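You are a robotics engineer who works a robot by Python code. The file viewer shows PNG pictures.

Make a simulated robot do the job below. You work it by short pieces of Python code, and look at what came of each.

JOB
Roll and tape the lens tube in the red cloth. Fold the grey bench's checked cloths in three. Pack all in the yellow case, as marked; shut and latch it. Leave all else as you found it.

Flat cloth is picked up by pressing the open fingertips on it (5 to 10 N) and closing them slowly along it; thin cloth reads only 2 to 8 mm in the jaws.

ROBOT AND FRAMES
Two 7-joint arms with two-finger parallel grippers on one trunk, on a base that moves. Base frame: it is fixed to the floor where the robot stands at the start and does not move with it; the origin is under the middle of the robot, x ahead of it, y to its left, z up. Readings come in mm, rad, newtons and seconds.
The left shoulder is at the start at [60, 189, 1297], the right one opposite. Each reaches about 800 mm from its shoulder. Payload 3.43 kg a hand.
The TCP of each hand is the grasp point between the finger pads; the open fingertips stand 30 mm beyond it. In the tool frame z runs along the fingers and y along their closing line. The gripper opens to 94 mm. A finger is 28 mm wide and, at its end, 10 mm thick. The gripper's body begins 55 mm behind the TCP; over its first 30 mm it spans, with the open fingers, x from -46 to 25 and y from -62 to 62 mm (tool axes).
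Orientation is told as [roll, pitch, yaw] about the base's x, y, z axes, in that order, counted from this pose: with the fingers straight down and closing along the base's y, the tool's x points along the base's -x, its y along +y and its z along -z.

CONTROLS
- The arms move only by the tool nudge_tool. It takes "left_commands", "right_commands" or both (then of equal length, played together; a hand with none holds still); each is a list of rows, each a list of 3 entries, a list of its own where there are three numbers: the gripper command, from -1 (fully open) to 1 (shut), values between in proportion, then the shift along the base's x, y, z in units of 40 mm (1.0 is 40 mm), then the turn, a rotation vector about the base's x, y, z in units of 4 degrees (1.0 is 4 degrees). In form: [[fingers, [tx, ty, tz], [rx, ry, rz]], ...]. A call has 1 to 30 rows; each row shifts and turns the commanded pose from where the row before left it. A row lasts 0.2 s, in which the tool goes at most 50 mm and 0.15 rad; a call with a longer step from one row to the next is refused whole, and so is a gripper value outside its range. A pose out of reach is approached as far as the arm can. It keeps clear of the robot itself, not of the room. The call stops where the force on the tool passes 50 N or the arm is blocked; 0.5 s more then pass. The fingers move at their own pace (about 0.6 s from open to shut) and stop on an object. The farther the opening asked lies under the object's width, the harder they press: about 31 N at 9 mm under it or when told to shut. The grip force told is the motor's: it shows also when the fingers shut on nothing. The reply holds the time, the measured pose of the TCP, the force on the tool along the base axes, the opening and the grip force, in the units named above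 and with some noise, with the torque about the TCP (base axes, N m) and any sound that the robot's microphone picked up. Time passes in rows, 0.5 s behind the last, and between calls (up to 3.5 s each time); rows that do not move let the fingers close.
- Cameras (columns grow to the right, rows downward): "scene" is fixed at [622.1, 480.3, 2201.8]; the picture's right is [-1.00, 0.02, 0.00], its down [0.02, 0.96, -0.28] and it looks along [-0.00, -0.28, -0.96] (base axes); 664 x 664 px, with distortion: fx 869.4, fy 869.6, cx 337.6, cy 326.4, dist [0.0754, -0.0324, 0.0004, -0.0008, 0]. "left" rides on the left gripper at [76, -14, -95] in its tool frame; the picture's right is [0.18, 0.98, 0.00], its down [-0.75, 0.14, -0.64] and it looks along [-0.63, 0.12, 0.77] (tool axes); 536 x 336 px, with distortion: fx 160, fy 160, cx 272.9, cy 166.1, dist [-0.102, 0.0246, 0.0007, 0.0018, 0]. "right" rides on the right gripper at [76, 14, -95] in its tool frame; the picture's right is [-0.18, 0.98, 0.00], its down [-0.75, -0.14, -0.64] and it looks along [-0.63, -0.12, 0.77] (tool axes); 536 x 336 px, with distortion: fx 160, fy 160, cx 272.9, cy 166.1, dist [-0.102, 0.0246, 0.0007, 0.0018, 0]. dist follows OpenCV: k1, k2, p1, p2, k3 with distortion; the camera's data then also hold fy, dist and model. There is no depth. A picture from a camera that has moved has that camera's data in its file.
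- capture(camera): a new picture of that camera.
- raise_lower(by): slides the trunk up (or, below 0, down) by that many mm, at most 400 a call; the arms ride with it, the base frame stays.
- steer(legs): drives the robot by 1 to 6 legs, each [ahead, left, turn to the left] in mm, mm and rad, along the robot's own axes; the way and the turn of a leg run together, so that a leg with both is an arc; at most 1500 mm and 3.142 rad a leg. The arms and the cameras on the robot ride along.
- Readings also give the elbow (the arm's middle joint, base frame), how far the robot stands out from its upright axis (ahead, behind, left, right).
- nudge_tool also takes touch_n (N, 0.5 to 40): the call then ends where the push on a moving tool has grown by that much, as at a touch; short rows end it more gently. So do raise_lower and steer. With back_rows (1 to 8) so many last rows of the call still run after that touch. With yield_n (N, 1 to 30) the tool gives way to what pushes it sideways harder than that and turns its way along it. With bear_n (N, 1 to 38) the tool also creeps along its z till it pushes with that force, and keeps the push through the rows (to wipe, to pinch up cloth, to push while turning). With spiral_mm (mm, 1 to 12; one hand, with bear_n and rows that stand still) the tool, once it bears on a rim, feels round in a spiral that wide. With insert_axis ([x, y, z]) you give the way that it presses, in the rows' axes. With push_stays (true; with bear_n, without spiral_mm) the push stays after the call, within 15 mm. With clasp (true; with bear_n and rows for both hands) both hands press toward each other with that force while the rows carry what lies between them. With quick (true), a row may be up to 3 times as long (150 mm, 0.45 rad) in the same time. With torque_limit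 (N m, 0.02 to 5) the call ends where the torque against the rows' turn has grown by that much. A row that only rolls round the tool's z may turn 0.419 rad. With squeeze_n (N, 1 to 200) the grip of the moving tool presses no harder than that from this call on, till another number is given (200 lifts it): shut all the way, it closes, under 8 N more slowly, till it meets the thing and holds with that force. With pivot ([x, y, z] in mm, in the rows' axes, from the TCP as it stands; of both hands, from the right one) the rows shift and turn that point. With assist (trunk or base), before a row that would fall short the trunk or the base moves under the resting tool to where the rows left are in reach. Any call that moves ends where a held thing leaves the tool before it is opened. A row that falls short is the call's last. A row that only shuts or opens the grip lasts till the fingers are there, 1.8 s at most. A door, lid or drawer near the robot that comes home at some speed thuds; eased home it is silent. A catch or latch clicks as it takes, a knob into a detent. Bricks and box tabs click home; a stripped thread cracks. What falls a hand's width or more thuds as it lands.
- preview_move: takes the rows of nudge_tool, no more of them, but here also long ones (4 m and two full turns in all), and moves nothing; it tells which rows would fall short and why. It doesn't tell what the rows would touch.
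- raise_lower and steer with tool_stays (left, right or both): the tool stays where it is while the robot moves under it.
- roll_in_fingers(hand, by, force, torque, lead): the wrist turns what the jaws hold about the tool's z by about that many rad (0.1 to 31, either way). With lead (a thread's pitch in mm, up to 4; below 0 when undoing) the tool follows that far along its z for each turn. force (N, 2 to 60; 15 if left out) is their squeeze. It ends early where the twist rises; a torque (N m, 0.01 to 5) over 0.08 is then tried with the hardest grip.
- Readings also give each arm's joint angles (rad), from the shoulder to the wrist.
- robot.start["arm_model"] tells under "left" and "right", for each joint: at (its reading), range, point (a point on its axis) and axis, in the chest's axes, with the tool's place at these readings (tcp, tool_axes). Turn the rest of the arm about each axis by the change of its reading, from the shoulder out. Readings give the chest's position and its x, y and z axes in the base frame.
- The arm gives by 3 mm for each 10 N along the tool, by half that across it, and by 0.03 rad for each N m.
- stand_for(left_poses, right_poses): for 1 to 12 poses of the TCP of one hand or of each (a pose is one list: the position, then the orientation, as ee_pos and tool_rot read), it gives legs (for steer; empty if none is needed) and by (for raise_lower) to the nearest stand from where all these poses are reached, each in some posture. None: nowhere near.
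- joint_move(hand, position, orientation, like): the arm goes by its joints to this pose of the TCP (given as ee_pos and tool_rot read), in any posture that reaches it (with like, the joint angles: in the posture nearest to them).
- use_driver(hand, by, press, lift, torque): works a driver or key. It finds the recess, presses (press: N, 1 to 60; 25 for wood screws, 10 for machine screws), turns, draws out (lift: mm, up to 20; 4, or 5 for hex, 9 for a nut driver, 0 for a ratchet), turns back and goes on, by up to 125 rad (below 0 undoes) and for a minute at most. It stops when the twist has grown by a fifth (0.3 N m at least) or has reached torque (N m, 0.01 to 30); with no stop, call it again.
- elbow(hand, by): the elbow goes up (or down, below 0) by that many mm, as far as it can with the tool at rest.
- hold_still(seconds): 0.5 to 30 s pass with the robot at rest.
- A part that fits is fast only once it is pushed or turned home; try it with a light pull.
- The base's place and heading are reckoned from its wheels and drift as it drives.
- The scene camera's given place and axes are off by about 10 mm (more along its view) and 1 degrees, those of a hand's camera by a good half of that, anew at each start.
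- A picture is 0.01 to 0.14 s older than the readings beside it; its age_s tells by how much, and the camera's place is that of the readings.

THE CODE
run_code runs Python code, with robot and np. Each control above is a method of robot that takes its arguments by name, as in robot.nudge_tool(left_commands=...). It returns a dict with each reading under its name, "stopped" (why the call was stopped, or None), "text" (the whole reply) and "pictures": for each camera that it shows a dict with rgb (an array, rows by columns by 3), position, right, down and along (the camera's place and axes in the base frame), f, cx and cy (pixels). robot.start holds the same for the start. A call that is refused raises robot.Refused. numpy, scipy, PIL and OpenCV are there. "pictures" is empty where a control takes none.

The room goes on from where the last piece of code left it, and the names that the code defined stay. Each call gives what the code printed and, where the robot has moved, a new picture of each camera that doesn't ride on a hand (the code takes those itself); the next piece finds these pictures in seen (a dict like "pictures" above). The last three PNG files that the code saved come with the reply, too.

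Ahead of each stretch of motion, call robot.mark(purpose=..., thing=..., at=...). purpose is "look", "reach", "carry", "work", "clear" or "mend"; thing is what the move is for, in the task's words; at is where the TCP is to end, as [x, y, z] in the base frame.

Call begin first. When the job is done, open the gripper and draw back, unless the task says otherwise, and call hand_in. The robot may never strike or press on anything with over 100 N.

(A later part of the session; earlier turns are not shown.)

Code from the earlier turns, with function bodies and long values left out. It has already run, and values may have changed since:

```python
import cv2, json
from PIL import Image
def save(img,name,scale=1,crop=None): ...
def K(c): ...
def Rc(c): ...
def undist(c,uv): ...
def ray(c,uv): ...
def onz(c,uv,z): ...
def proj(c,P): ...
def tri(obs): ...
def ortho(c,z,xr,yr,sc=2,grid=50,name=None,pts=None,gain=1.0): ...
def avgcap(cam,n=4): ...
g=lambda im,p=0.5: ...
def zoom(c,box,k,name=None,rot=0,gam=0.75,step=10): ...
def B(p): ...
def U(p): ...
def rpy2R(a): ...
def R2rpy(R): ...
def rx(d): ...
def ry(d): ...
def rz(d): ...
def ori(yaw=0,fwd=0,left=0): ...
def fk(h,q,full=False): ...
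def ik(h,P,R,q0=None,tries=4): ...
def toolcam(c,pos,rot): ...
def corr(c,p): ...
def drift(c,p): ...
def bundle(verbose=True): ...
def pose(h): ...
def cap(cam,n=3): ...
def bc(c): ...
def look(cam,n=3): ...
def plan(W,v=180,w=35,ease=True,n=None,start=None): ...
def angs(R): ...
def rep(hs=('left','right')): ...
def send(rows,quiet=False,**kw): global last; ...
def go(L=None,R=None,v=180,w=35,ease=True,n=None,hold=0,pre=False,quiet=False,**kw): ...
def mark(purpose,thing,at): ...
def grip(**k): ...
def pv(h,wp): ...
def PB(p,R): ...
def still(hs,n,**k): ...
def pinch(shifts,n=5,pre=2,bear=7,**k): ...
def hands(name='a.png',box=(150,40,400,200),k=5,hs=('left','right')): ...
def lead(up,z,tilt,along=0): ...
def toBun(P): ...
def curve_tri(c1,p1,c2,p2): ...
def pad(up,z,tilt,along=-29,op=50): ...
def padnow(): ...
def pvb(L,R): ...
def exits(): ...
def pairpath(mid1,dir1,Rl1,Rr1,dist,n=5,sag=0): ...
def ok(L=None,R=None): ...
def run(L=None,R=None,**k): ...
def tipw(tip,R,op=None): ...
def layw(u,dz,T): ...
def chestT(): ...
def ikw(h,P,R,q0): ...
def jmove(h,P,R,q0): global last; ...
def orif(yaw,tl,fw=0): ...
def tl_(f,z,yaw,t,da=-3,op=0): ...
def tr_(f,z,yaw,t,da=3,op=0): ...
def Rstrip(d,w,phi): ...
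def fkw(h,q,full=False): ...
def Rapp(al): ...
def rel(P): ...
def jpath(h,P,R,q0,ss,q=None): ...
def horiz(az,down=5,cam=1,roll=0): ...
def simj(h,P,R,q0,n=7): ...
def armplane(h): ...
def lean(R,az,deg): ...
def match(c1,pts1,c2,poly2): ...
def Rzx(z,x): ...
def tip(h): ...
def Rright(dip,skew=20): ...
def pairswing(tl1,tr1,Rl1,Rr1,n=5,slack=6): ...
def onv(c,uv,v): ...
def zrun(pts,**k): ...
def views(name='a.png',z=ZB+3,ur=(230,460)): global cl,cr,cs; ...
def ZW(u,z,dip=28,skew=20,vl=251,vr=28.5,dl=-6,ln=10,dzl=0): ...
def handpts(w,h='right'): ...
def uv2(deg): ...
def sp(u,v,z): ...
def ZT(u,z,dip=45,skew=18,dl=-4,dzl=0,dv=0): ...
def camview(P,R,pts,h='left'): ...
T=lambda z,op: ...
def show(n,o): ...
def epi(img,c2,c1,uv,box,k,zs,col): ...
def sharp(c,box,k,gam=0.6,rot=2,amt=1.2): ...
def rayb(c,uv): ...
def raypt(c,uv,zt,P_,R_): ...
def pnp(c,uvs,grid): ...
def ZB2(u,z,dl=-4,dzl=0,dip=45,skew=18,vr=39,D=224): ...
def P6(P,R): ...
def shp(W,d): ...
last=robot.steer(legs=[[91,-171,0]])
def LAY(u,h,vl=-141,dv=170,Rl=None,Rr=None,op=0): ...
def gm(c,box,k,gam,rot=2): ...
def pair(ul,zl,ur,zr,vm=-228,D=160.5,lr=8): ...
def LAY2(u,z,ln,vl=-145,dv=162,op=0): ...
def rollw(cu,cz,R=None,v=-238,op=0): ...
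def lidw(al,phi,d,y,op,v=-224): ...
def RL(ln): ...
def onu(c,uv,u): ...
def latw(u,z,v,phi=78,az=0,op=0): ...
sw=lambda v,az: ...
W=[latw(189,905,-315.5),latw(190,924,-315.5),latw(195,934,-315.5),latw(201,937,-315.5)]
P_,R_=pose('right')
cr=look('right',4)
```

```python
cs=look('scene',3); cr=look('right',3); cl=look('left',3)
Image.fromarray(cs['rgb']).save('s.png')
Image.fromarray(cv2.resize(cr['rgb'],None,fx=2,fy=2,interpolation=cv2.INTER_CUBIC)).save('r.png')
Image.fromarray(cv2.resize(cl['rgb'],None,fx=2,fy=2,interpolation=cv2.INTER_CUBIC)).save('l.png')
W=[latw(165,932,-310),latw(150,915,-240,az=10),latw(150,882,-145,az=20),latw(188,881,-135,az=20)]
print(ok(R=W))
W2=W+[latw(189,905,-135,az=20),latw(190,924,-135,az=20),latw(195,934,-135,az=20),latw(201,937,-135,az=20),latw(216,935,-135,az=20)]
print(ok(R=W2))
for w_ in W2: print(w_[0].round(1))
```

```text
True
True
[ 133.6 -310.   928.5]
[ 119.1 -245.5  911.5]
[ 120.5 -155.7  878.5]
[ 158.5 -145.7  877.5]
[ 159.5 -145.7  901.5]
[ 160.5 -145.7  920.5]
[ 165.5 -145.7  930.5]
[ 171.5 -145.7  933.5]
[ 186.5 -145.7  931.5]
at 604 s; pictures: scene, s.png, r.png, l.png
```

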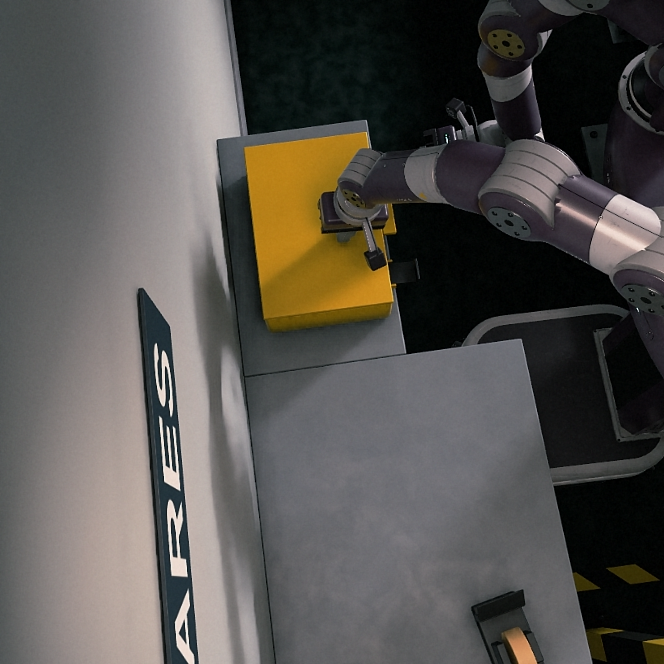

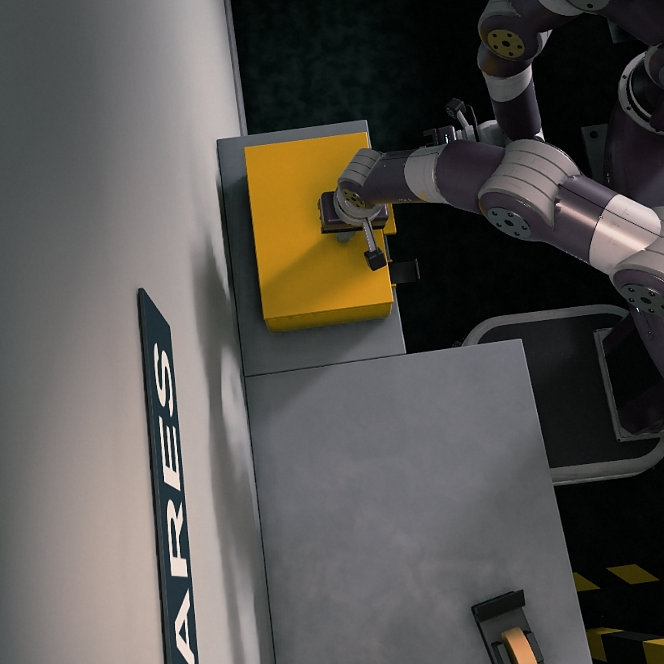

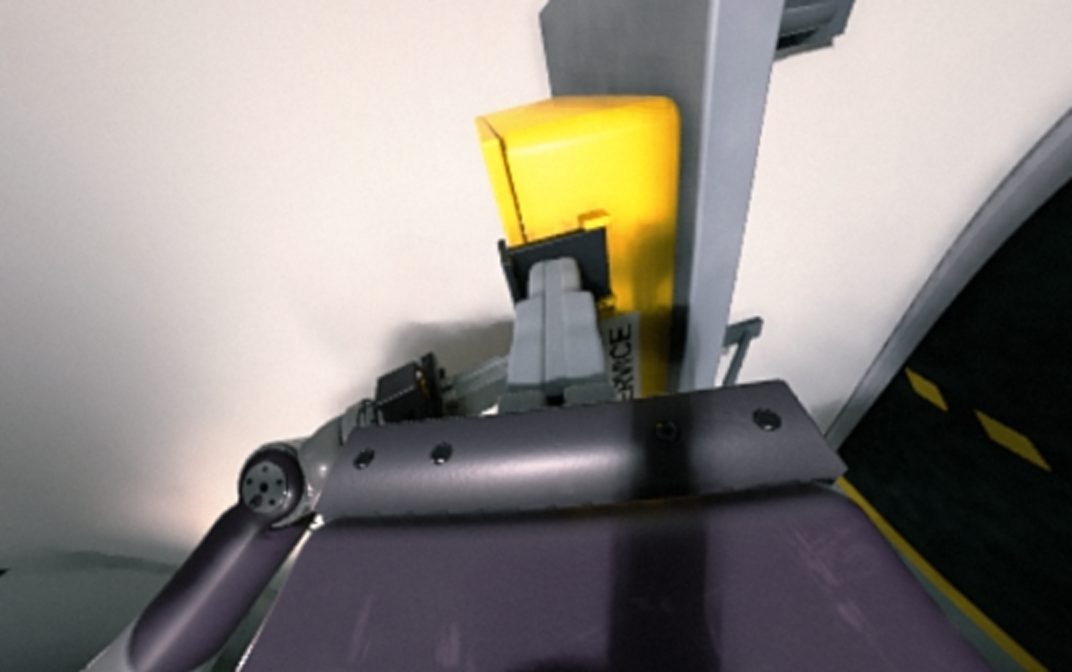

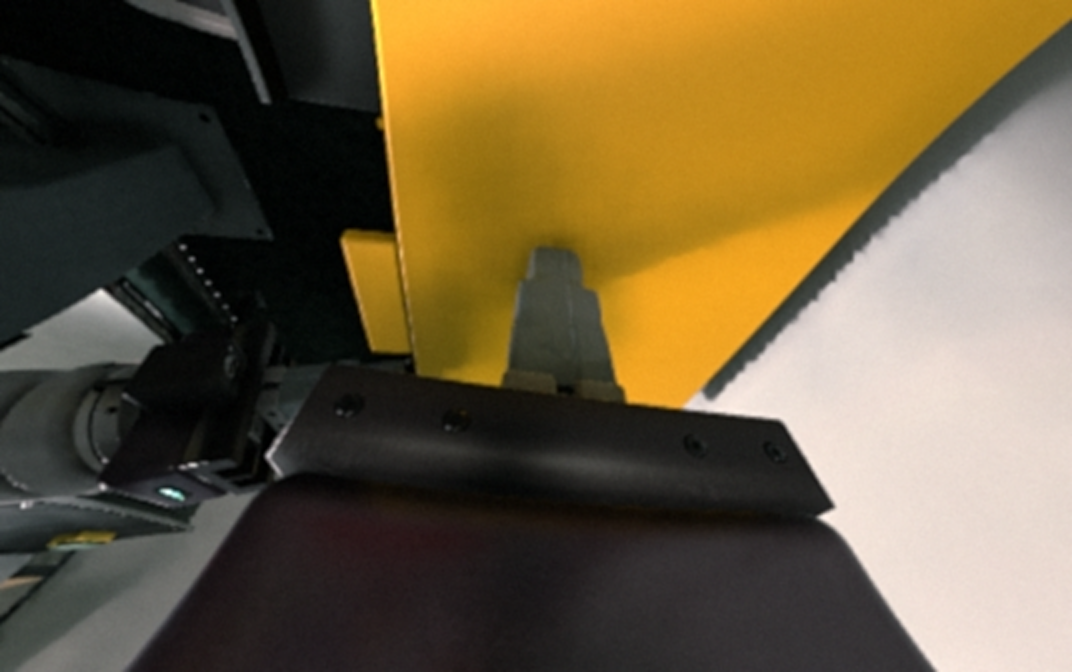

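```python
mark('reach','left latch of the yellow case',W[-1][0])
run(R=W,v=[120,170,150,70],w=35,hold=1)
rep()
cr=look('right',3); cs=look('scene',3)
Image.fromarray(cv2.resize(cr['rgb'],None,fx=2,fy=2,interpolation=cv2.INTER_CUBIC)).save('r.png')
zoom(cs,(340,190,480,330),6,'z.png',rot=2)
```

```text
right p [ 159.  -145.7  878. ] yaw/fwd/left [150.3  66.7  57.9] F [ 0.2 -1.   1.6] open 0.0 grip 24.1
t 606.8 stopped: None [] [('left_still pressing with', 15), ("right joints allow a turn about the tool's z of", [4.712, -1.222])]
left p [ 270.8 -196.8  971.3] yaw/fwd/left [-90.5   7.7  -5.9] F [-2.7  3.2 14.4] open 0.0 grip 24.6
right p [ 159.  -145.7  878. ] yaw/fwd/left [150.3  66.7  57.9] F [ 0.2 -1.   1.6] open 0.0 grip 24.1
t 606.8 stopped: None [] [('left_still pressing with', 15), ("right joints allow a turn about the tool's z of", [4.712, -1.222])]
at 607 s; pictures: scene, r.png, z.png
```

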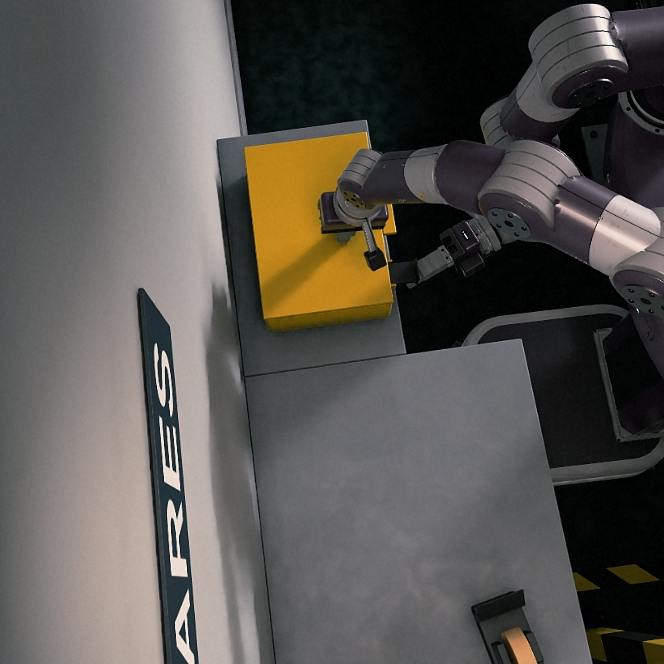

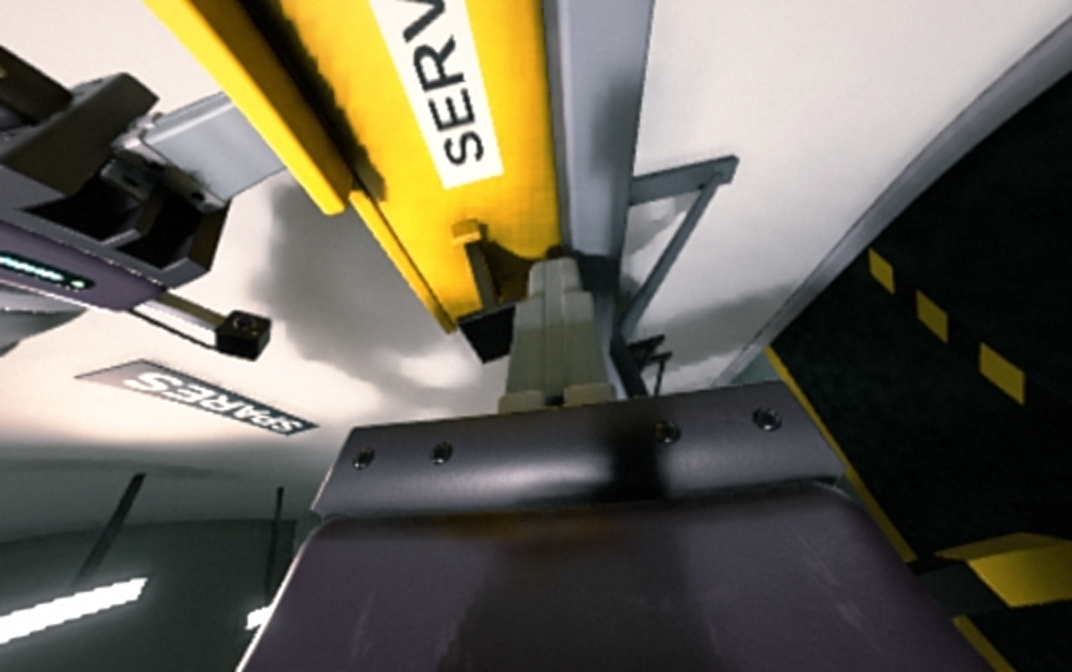

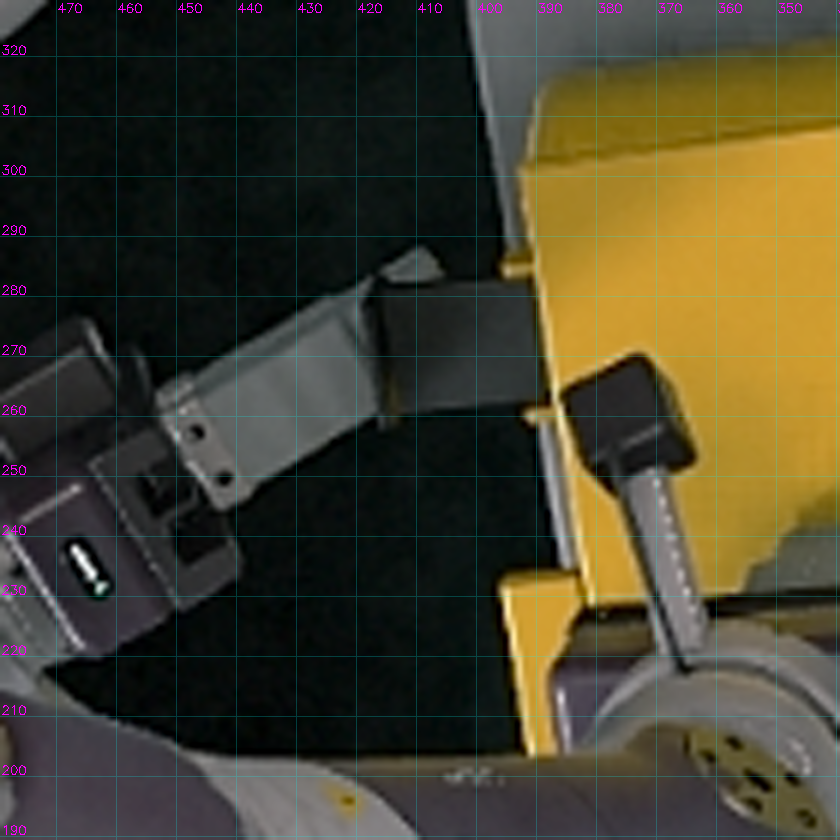

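```python
Ws=[latw(189,905,-135,az=20),latw(190,924,-135,az=20),latw(194,934,-135,az=20),latw(199,937,-135,az=20)]
mark('work','left latch of the yellow case',Ws[-1][0])
run(R=Ws,v=30,touch_n=12)
print(last['text'])
cr=look('right',3); cs=look('scene',3)
Image.fromarray(cv2.resize(cr['rgb'],None,fx=2,fy=2,interpolation=cv2.INTER_CUBIC)).save('r.png')
zoom(cs,(340,190,480,330),6,'z.png',rot=2)
```

```text
right p [ 169.9 -145.6  933.5] yaw/fwd/left [150.5  66.8  58. ] F [-0.1 -0.8  1.2] open 0.0 grip 24.2
t 610.0 stopped: None [] [('left_still pressing with', 15), ("right joints allow a turn about the tool's z of", [4.712, -1.222]), ('heard', 'click')]
clock: 610.0
left_ee_pos: [616.5, -47.8, 971.3]
left_tool_rot: [0.136, -0.101, -1.459]
left_wrist_force: [-3.1, 2.8, 14.3]
left_still pressing with: 15
left_moment: [0.13, 0.3, 0.03]
left_opening: 0.0
left_grip_force: 24.6
left_joint angles: [-0.679, 1.293, 0.093, 1.058, -0.017, 0.529, -0.864]
left_elbow: [418.1, 78.0, 1358.9]
right_ee_pos: [510.2, -9.1, 933.5]
right_tool_rot: [-1.36, 0.007, 2.042]
right_wrist_force: [0.0, -0.8, 1.2]
right_moment: [0.0, 0.08, 0.17]
right_opening: 0.0
right_grip_force: 24.2
right_joint angles: [-0.084, 1.124, 1.375, 1.03, -0.278, -1.731, -1.682]
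right_elbow: [400.1, -85.9, 1240.9]
right joints allow a turn about the tool's z of: [4.712, -1.222]
trunk travel left (down, up): [-892.0, 98.0]
robot x, y, heading: [114.6, 52.4, 0.106]
stands out: [530.0, 250.0, 280.0, 270.0]
chest position: [113.6, 54.9, 1319.6]
chest axes: [[0.9943, 0.1062, 0.0], [-0.1062, 0.9943, 0.0002], [0.0, -0.0002, 1.0]]
heard: click
at 610 s; pictures: scene, r.png, z.png
```

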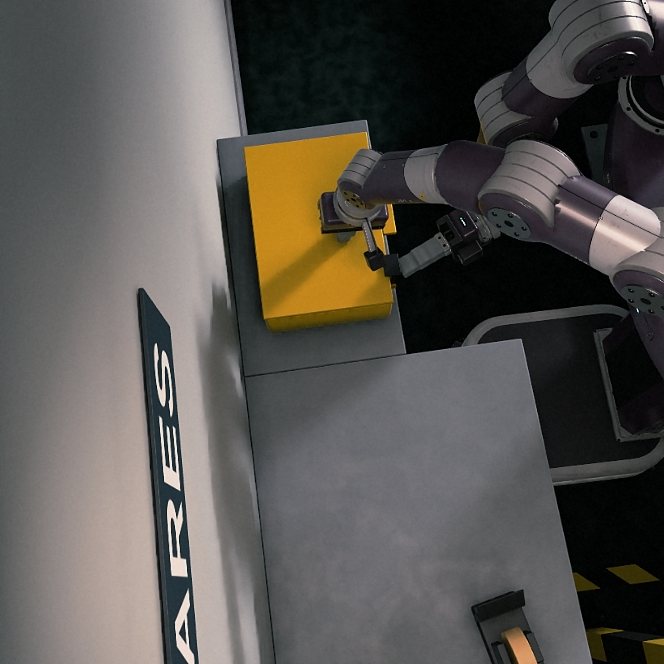

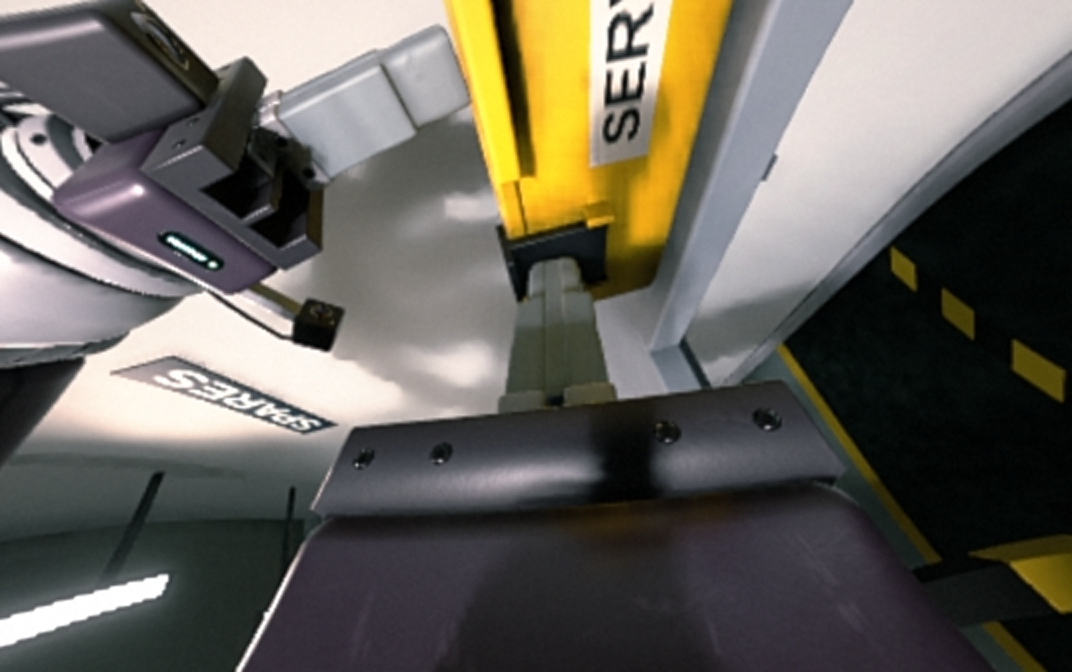

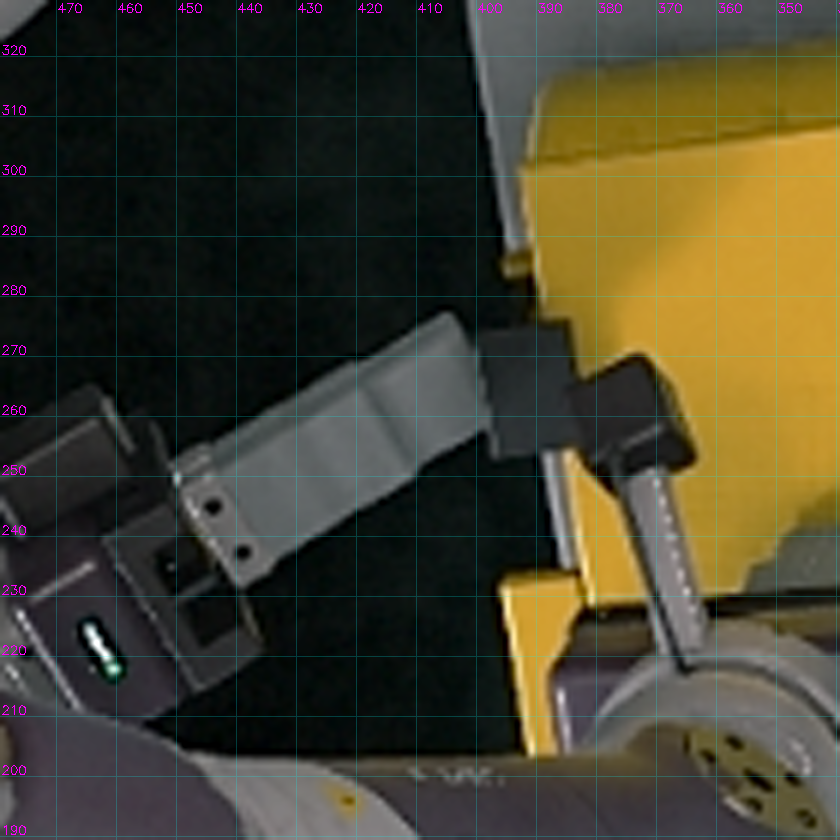

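```python
Wp=[latw(213,935,-135,az=20)]
mark('work','left latch of the yellow case',latw(204,936,-135,az=20)[0])
run(R=Wp,v=12,touch_n=5)
p,R=pose('right'); print('corner',(p+R@[0,-10,30]).round(1), 'lead', (p+R@[14,-10,30]).round(1),(p+R@[-14,-10,30]).round(1))
cr=look('right',3); cs=look('scene',3)
Image.fromarray(cv2.resize(cr['rgb'],None,fx=2,fy=2,interpolation=cv2.INTER_CUBIC)).save('r.png')
zoom(cs,(340,190,480,330),6,'z.png',rot=2)
```

```text
right p [ 173.7 -145.8  932.3] yaw/fwd/left [150.7  66.8  58.8] F [-1.5 -0.6  2.4] open 0.0 grip 24.5
t 611.6 stopped: stopped in row 6 (right hand): the force on the tool changed by as much as was asked; the commanded pose now lies on the row's line, as far along as the tool got [] [('stopped in row 6 (right hand)', "the force on the tool changed by as much as was asked; the commanded pose now lies on the row's line, as far along as the tool got"), ("right joints allow a turn about the tool's z of", [4.712, -1.222]), ('left_still pressing with', 15)]
corner [ 203.2 -135.   936. ] lead [ 208.  -148.2  935.9] [ 198.4 -121.9  936. ]
at 612 s; pictures: scene, r.png, z.png
```

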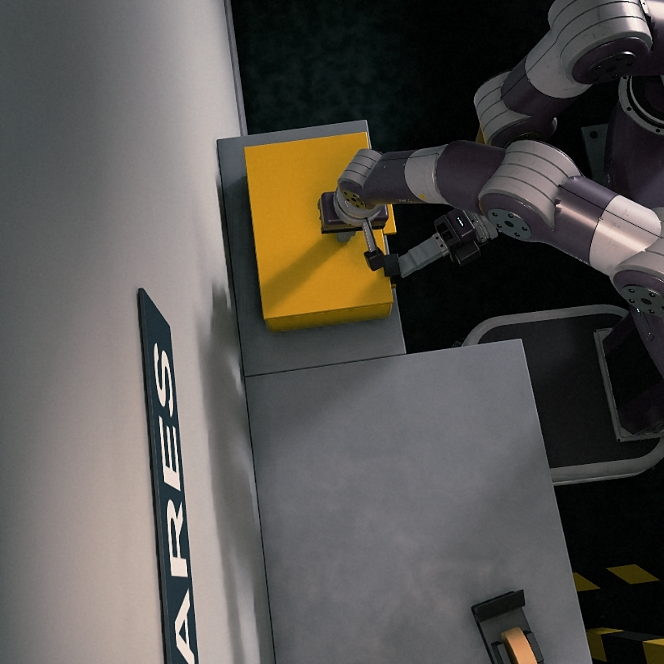

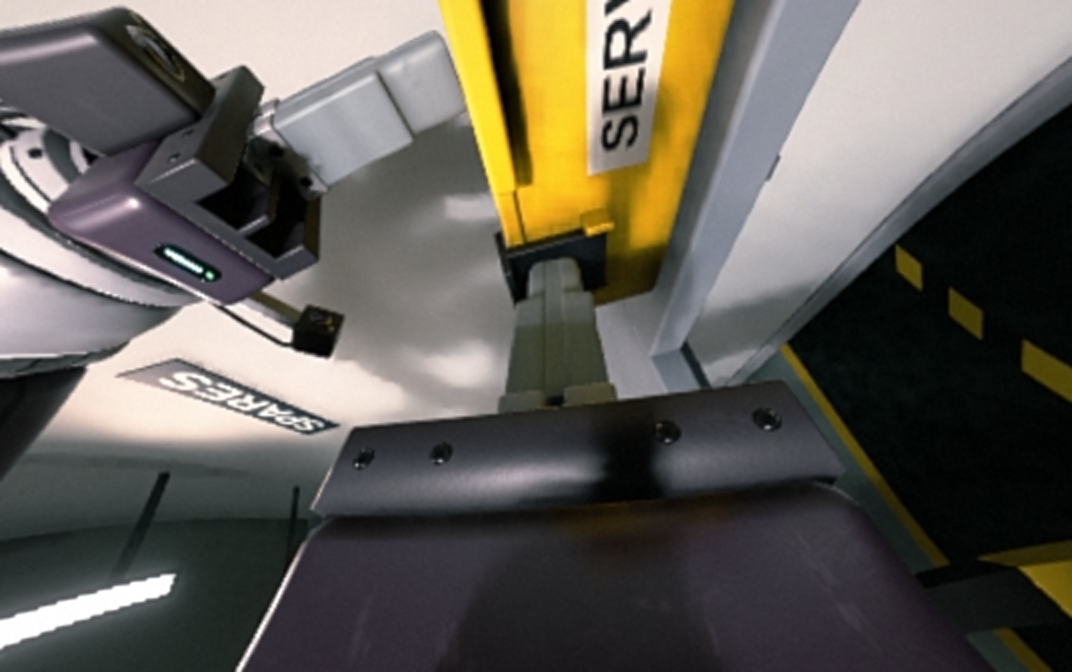

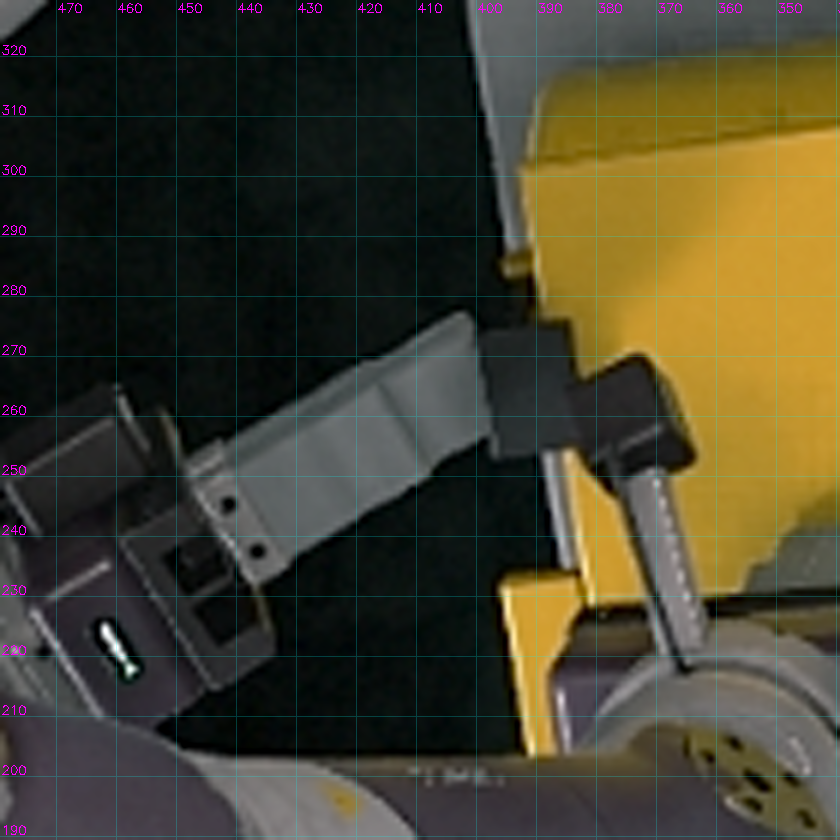

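```python
pl,Rl=pose('left'); pr,Rr=pose('right')
WL=[(pl+[0,2,35],Rl,0),((255,-120,1060),ori(-75),50),((215,70,1080),ori(-55),94)]
WR=[(pr+[-35,-12,3],Rr,0),((105,-215,945),rz(12)@lean(ori(90),0,62),50),((75,-300,975),lean(ori(90),0,40),94)]
print(ok(WL,WR))
rows,_=plan({'left':WL,'right':WR},[100,200,200],40)
print(len(rows['left']), robot.preview_move(left_commands=rows['left'],right_commands=rows['right'])['text'])
```

```text
True
12 every row is in reach
at 612 s; pictures: scene
```

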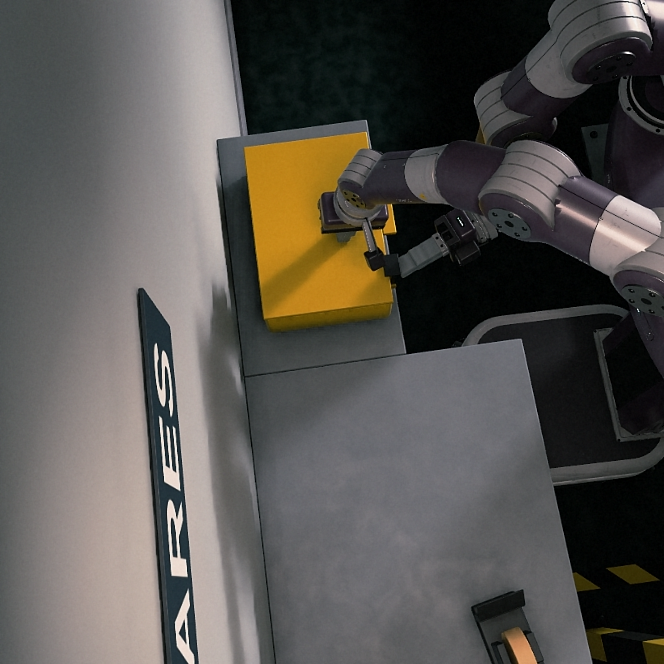

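```python
WR=[(pr+[-35,-12,3],Rr,0),((95,-205,925),rz(14)@lean(ori(90),0,70),50),((55,-275,915),rz(5)@lean(ori(90),0,60),94)]
rows,_=plan({'left':WL,'right':WR},[90,180,180],35)
t=robot.preview_move(left_commands=rows['left'],right_commands=rows['right'])['text']; print(len(rows['left']),t)
if 'every row is in reach' in t:
    mark('clear','yellow case',WL[-1][0])
    go(L=WL,R=WR,v=[90,180,180],w=35,hold=1)
    print(last['text'])
    cs=look('scene',3); cr=look('right',3); cl=look('left',3)
    zoom(cs,(220,110,440,350),4,'z.png',rot=2,step=20)
    Image.fromarray(cv2.resize(cr['rgb'],None,fx=2,fy=2,interpolation=cv2.INTER_CUBIC)).save('r.png')
    Image.fromarray(cv2.resize(cl['rgb'],None,fx=2,fy=2,interpolation=cv2.INTER_CUBIC)).save('l.png')
```

```text
13 every row is in reach
left p [ 215.9   69.6 1073.6] yaw/fwd/left [-55.1  -0.1  -0.3] F [1.2 0.9 0.6] open 91.8 grip 0.2
right p [  56.3 -275.2  915.3] yaw/fwd/left [100.   59.4   8.9] F [-0.1 -0.7  0.9] open 91.4 grip 0.0
t 615.3 stopped: None [] [("right joints allow a turn about the tool's z of", [5.411, -0.873]), ("left joints allow a turn about the tool's z of", [2.269, -3.665])]
clock: 615.3
left_ee_pos: [530.0, 210.0, 1073.6]
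left_tool_rot: [-0.005, -0.003, -0.841]
left_wrist_force: [1.1, 1.0, 0.6]
left_moment: [-0.12, 0.14, 0.0]
left_opening: 91.8
left_grip_force: 0.2
left_joint angles: [-0.206, 0.618, 0.323, 1.803, 0.017, 0.396, -0.759]
left_elbow: [393.2, 226.0, 1516.0]
right_ee_pos: [412.9, -151.4, 915.3]
right_tool_rot: [-1.044, -0.005, 1.78]
right_wrist_force: [0.0, -0.7, 0.9]
right_moment: [0.08, 0.05, 0.16]
right_opening: 91.4
right_grip_force: 0.0
right_joint angles: [1.045, 1.002, 1.477, 1.279, -0.939, -1.363, -2.135]
right_elbow: [314.0, -290.9, 1260.0]
left joints allow a turn about the tool's z of: [2.269, -3.665]
right joints allow a turn about the tool's z of: [5.411, -0.873]
trunk travel left (down, up): [-892.0, 98.0]
robot x, y, heading: [114.6, 52.4, 0.106]
stands out: [490.0, 250.0, 260.0, 440.0]
chest position: [115.2, 54.2, 1320.6]
chest axes: [[0.9943, 0.1062, -0.0012], [-0.1062, 0.9943, 0.0008], [0.0013, -0.0007, 1.0]]
at 615 s; pictures: scene, z.png, r.png, l.png
```

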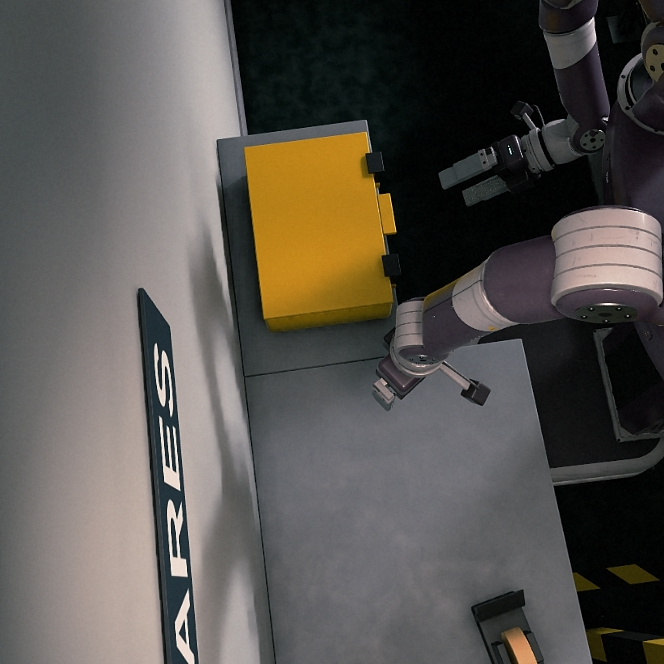

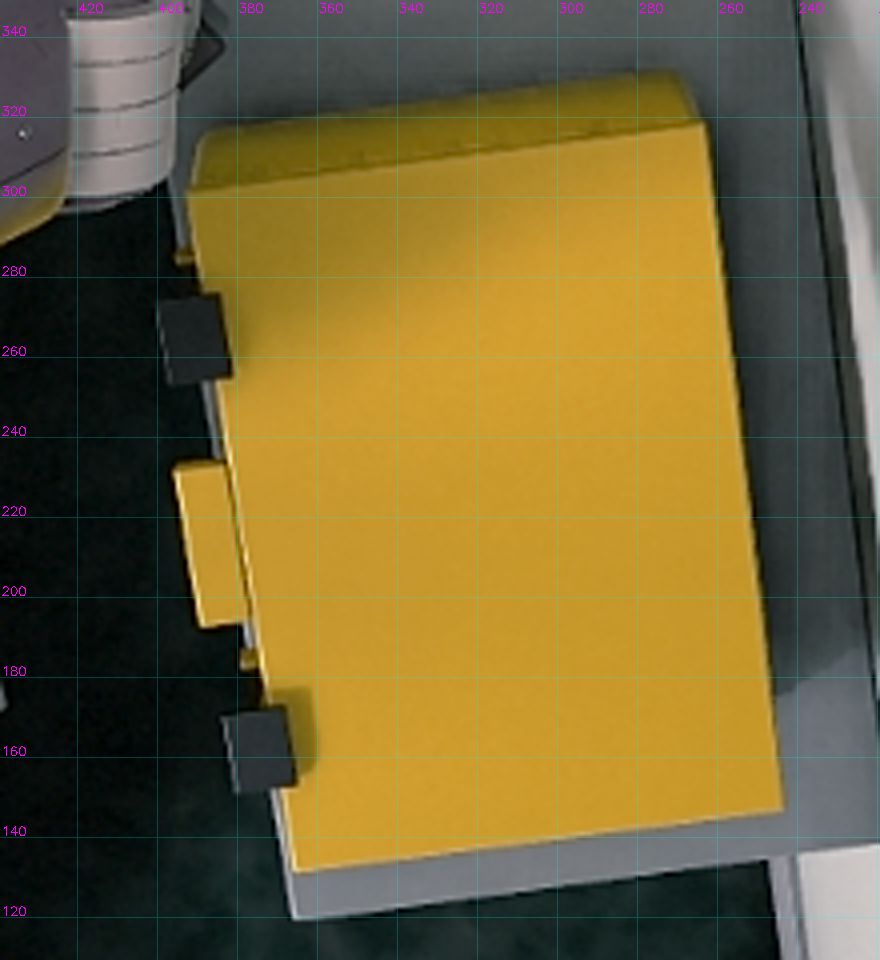

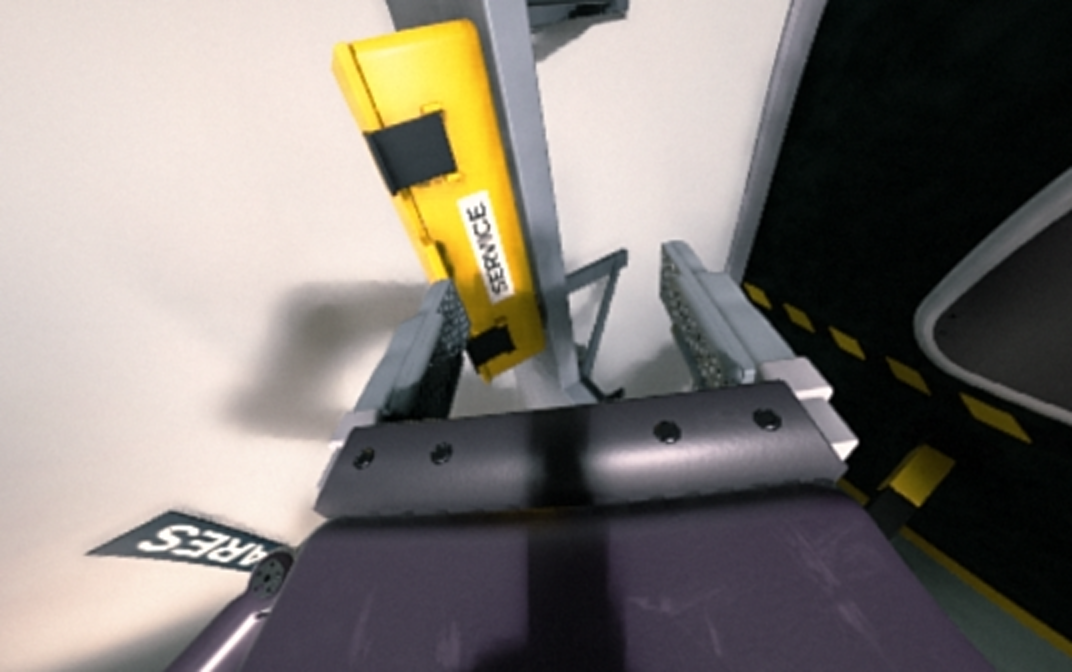

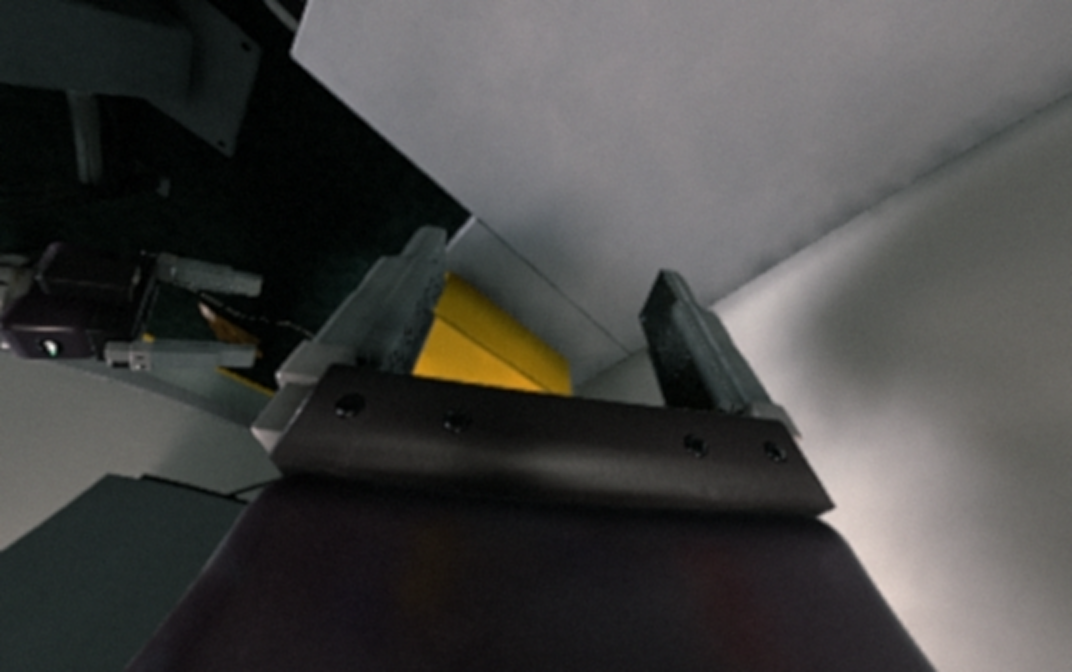

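```python
s0=robot.start['pictures']['scene']['rgb']
s1=look('scene',3)['rgb']
Image.fromarray(np.hstack([g(s0,0.75),g(s1,0.75)])).save('cmp.png')
```

```text
at 615 s; pictures: cmp.png
```

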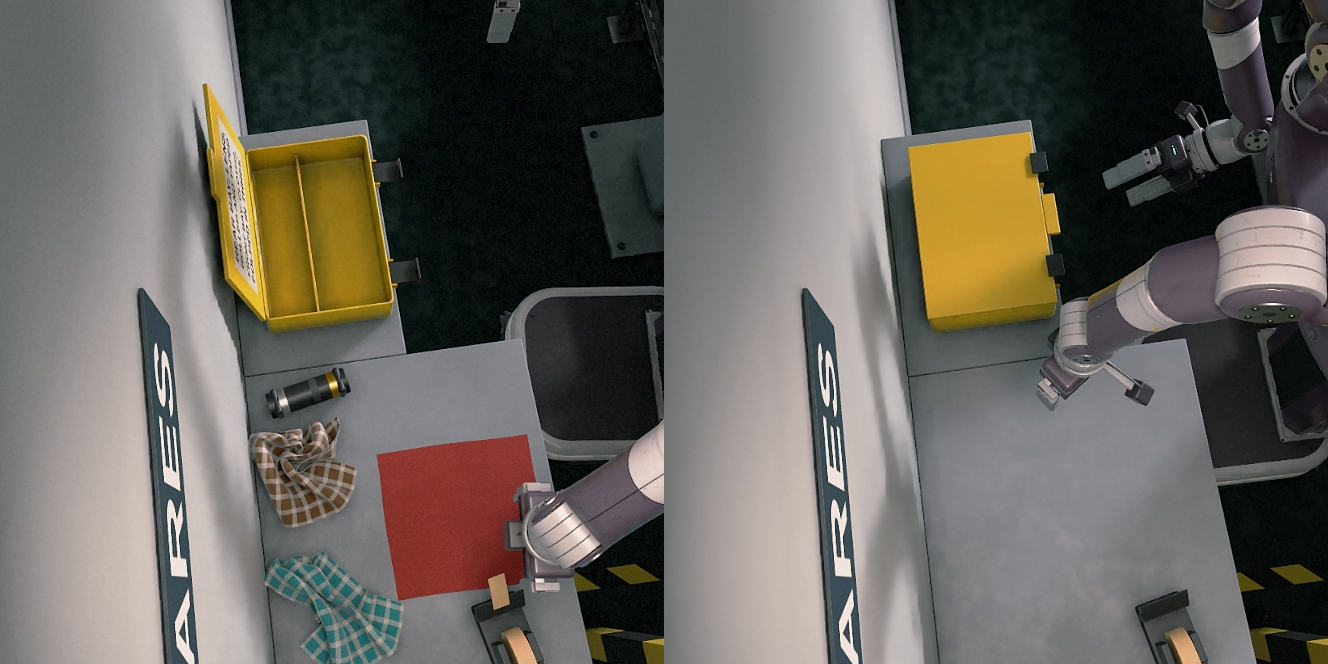

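Request:
hand_in()

```text
Handed in.
```

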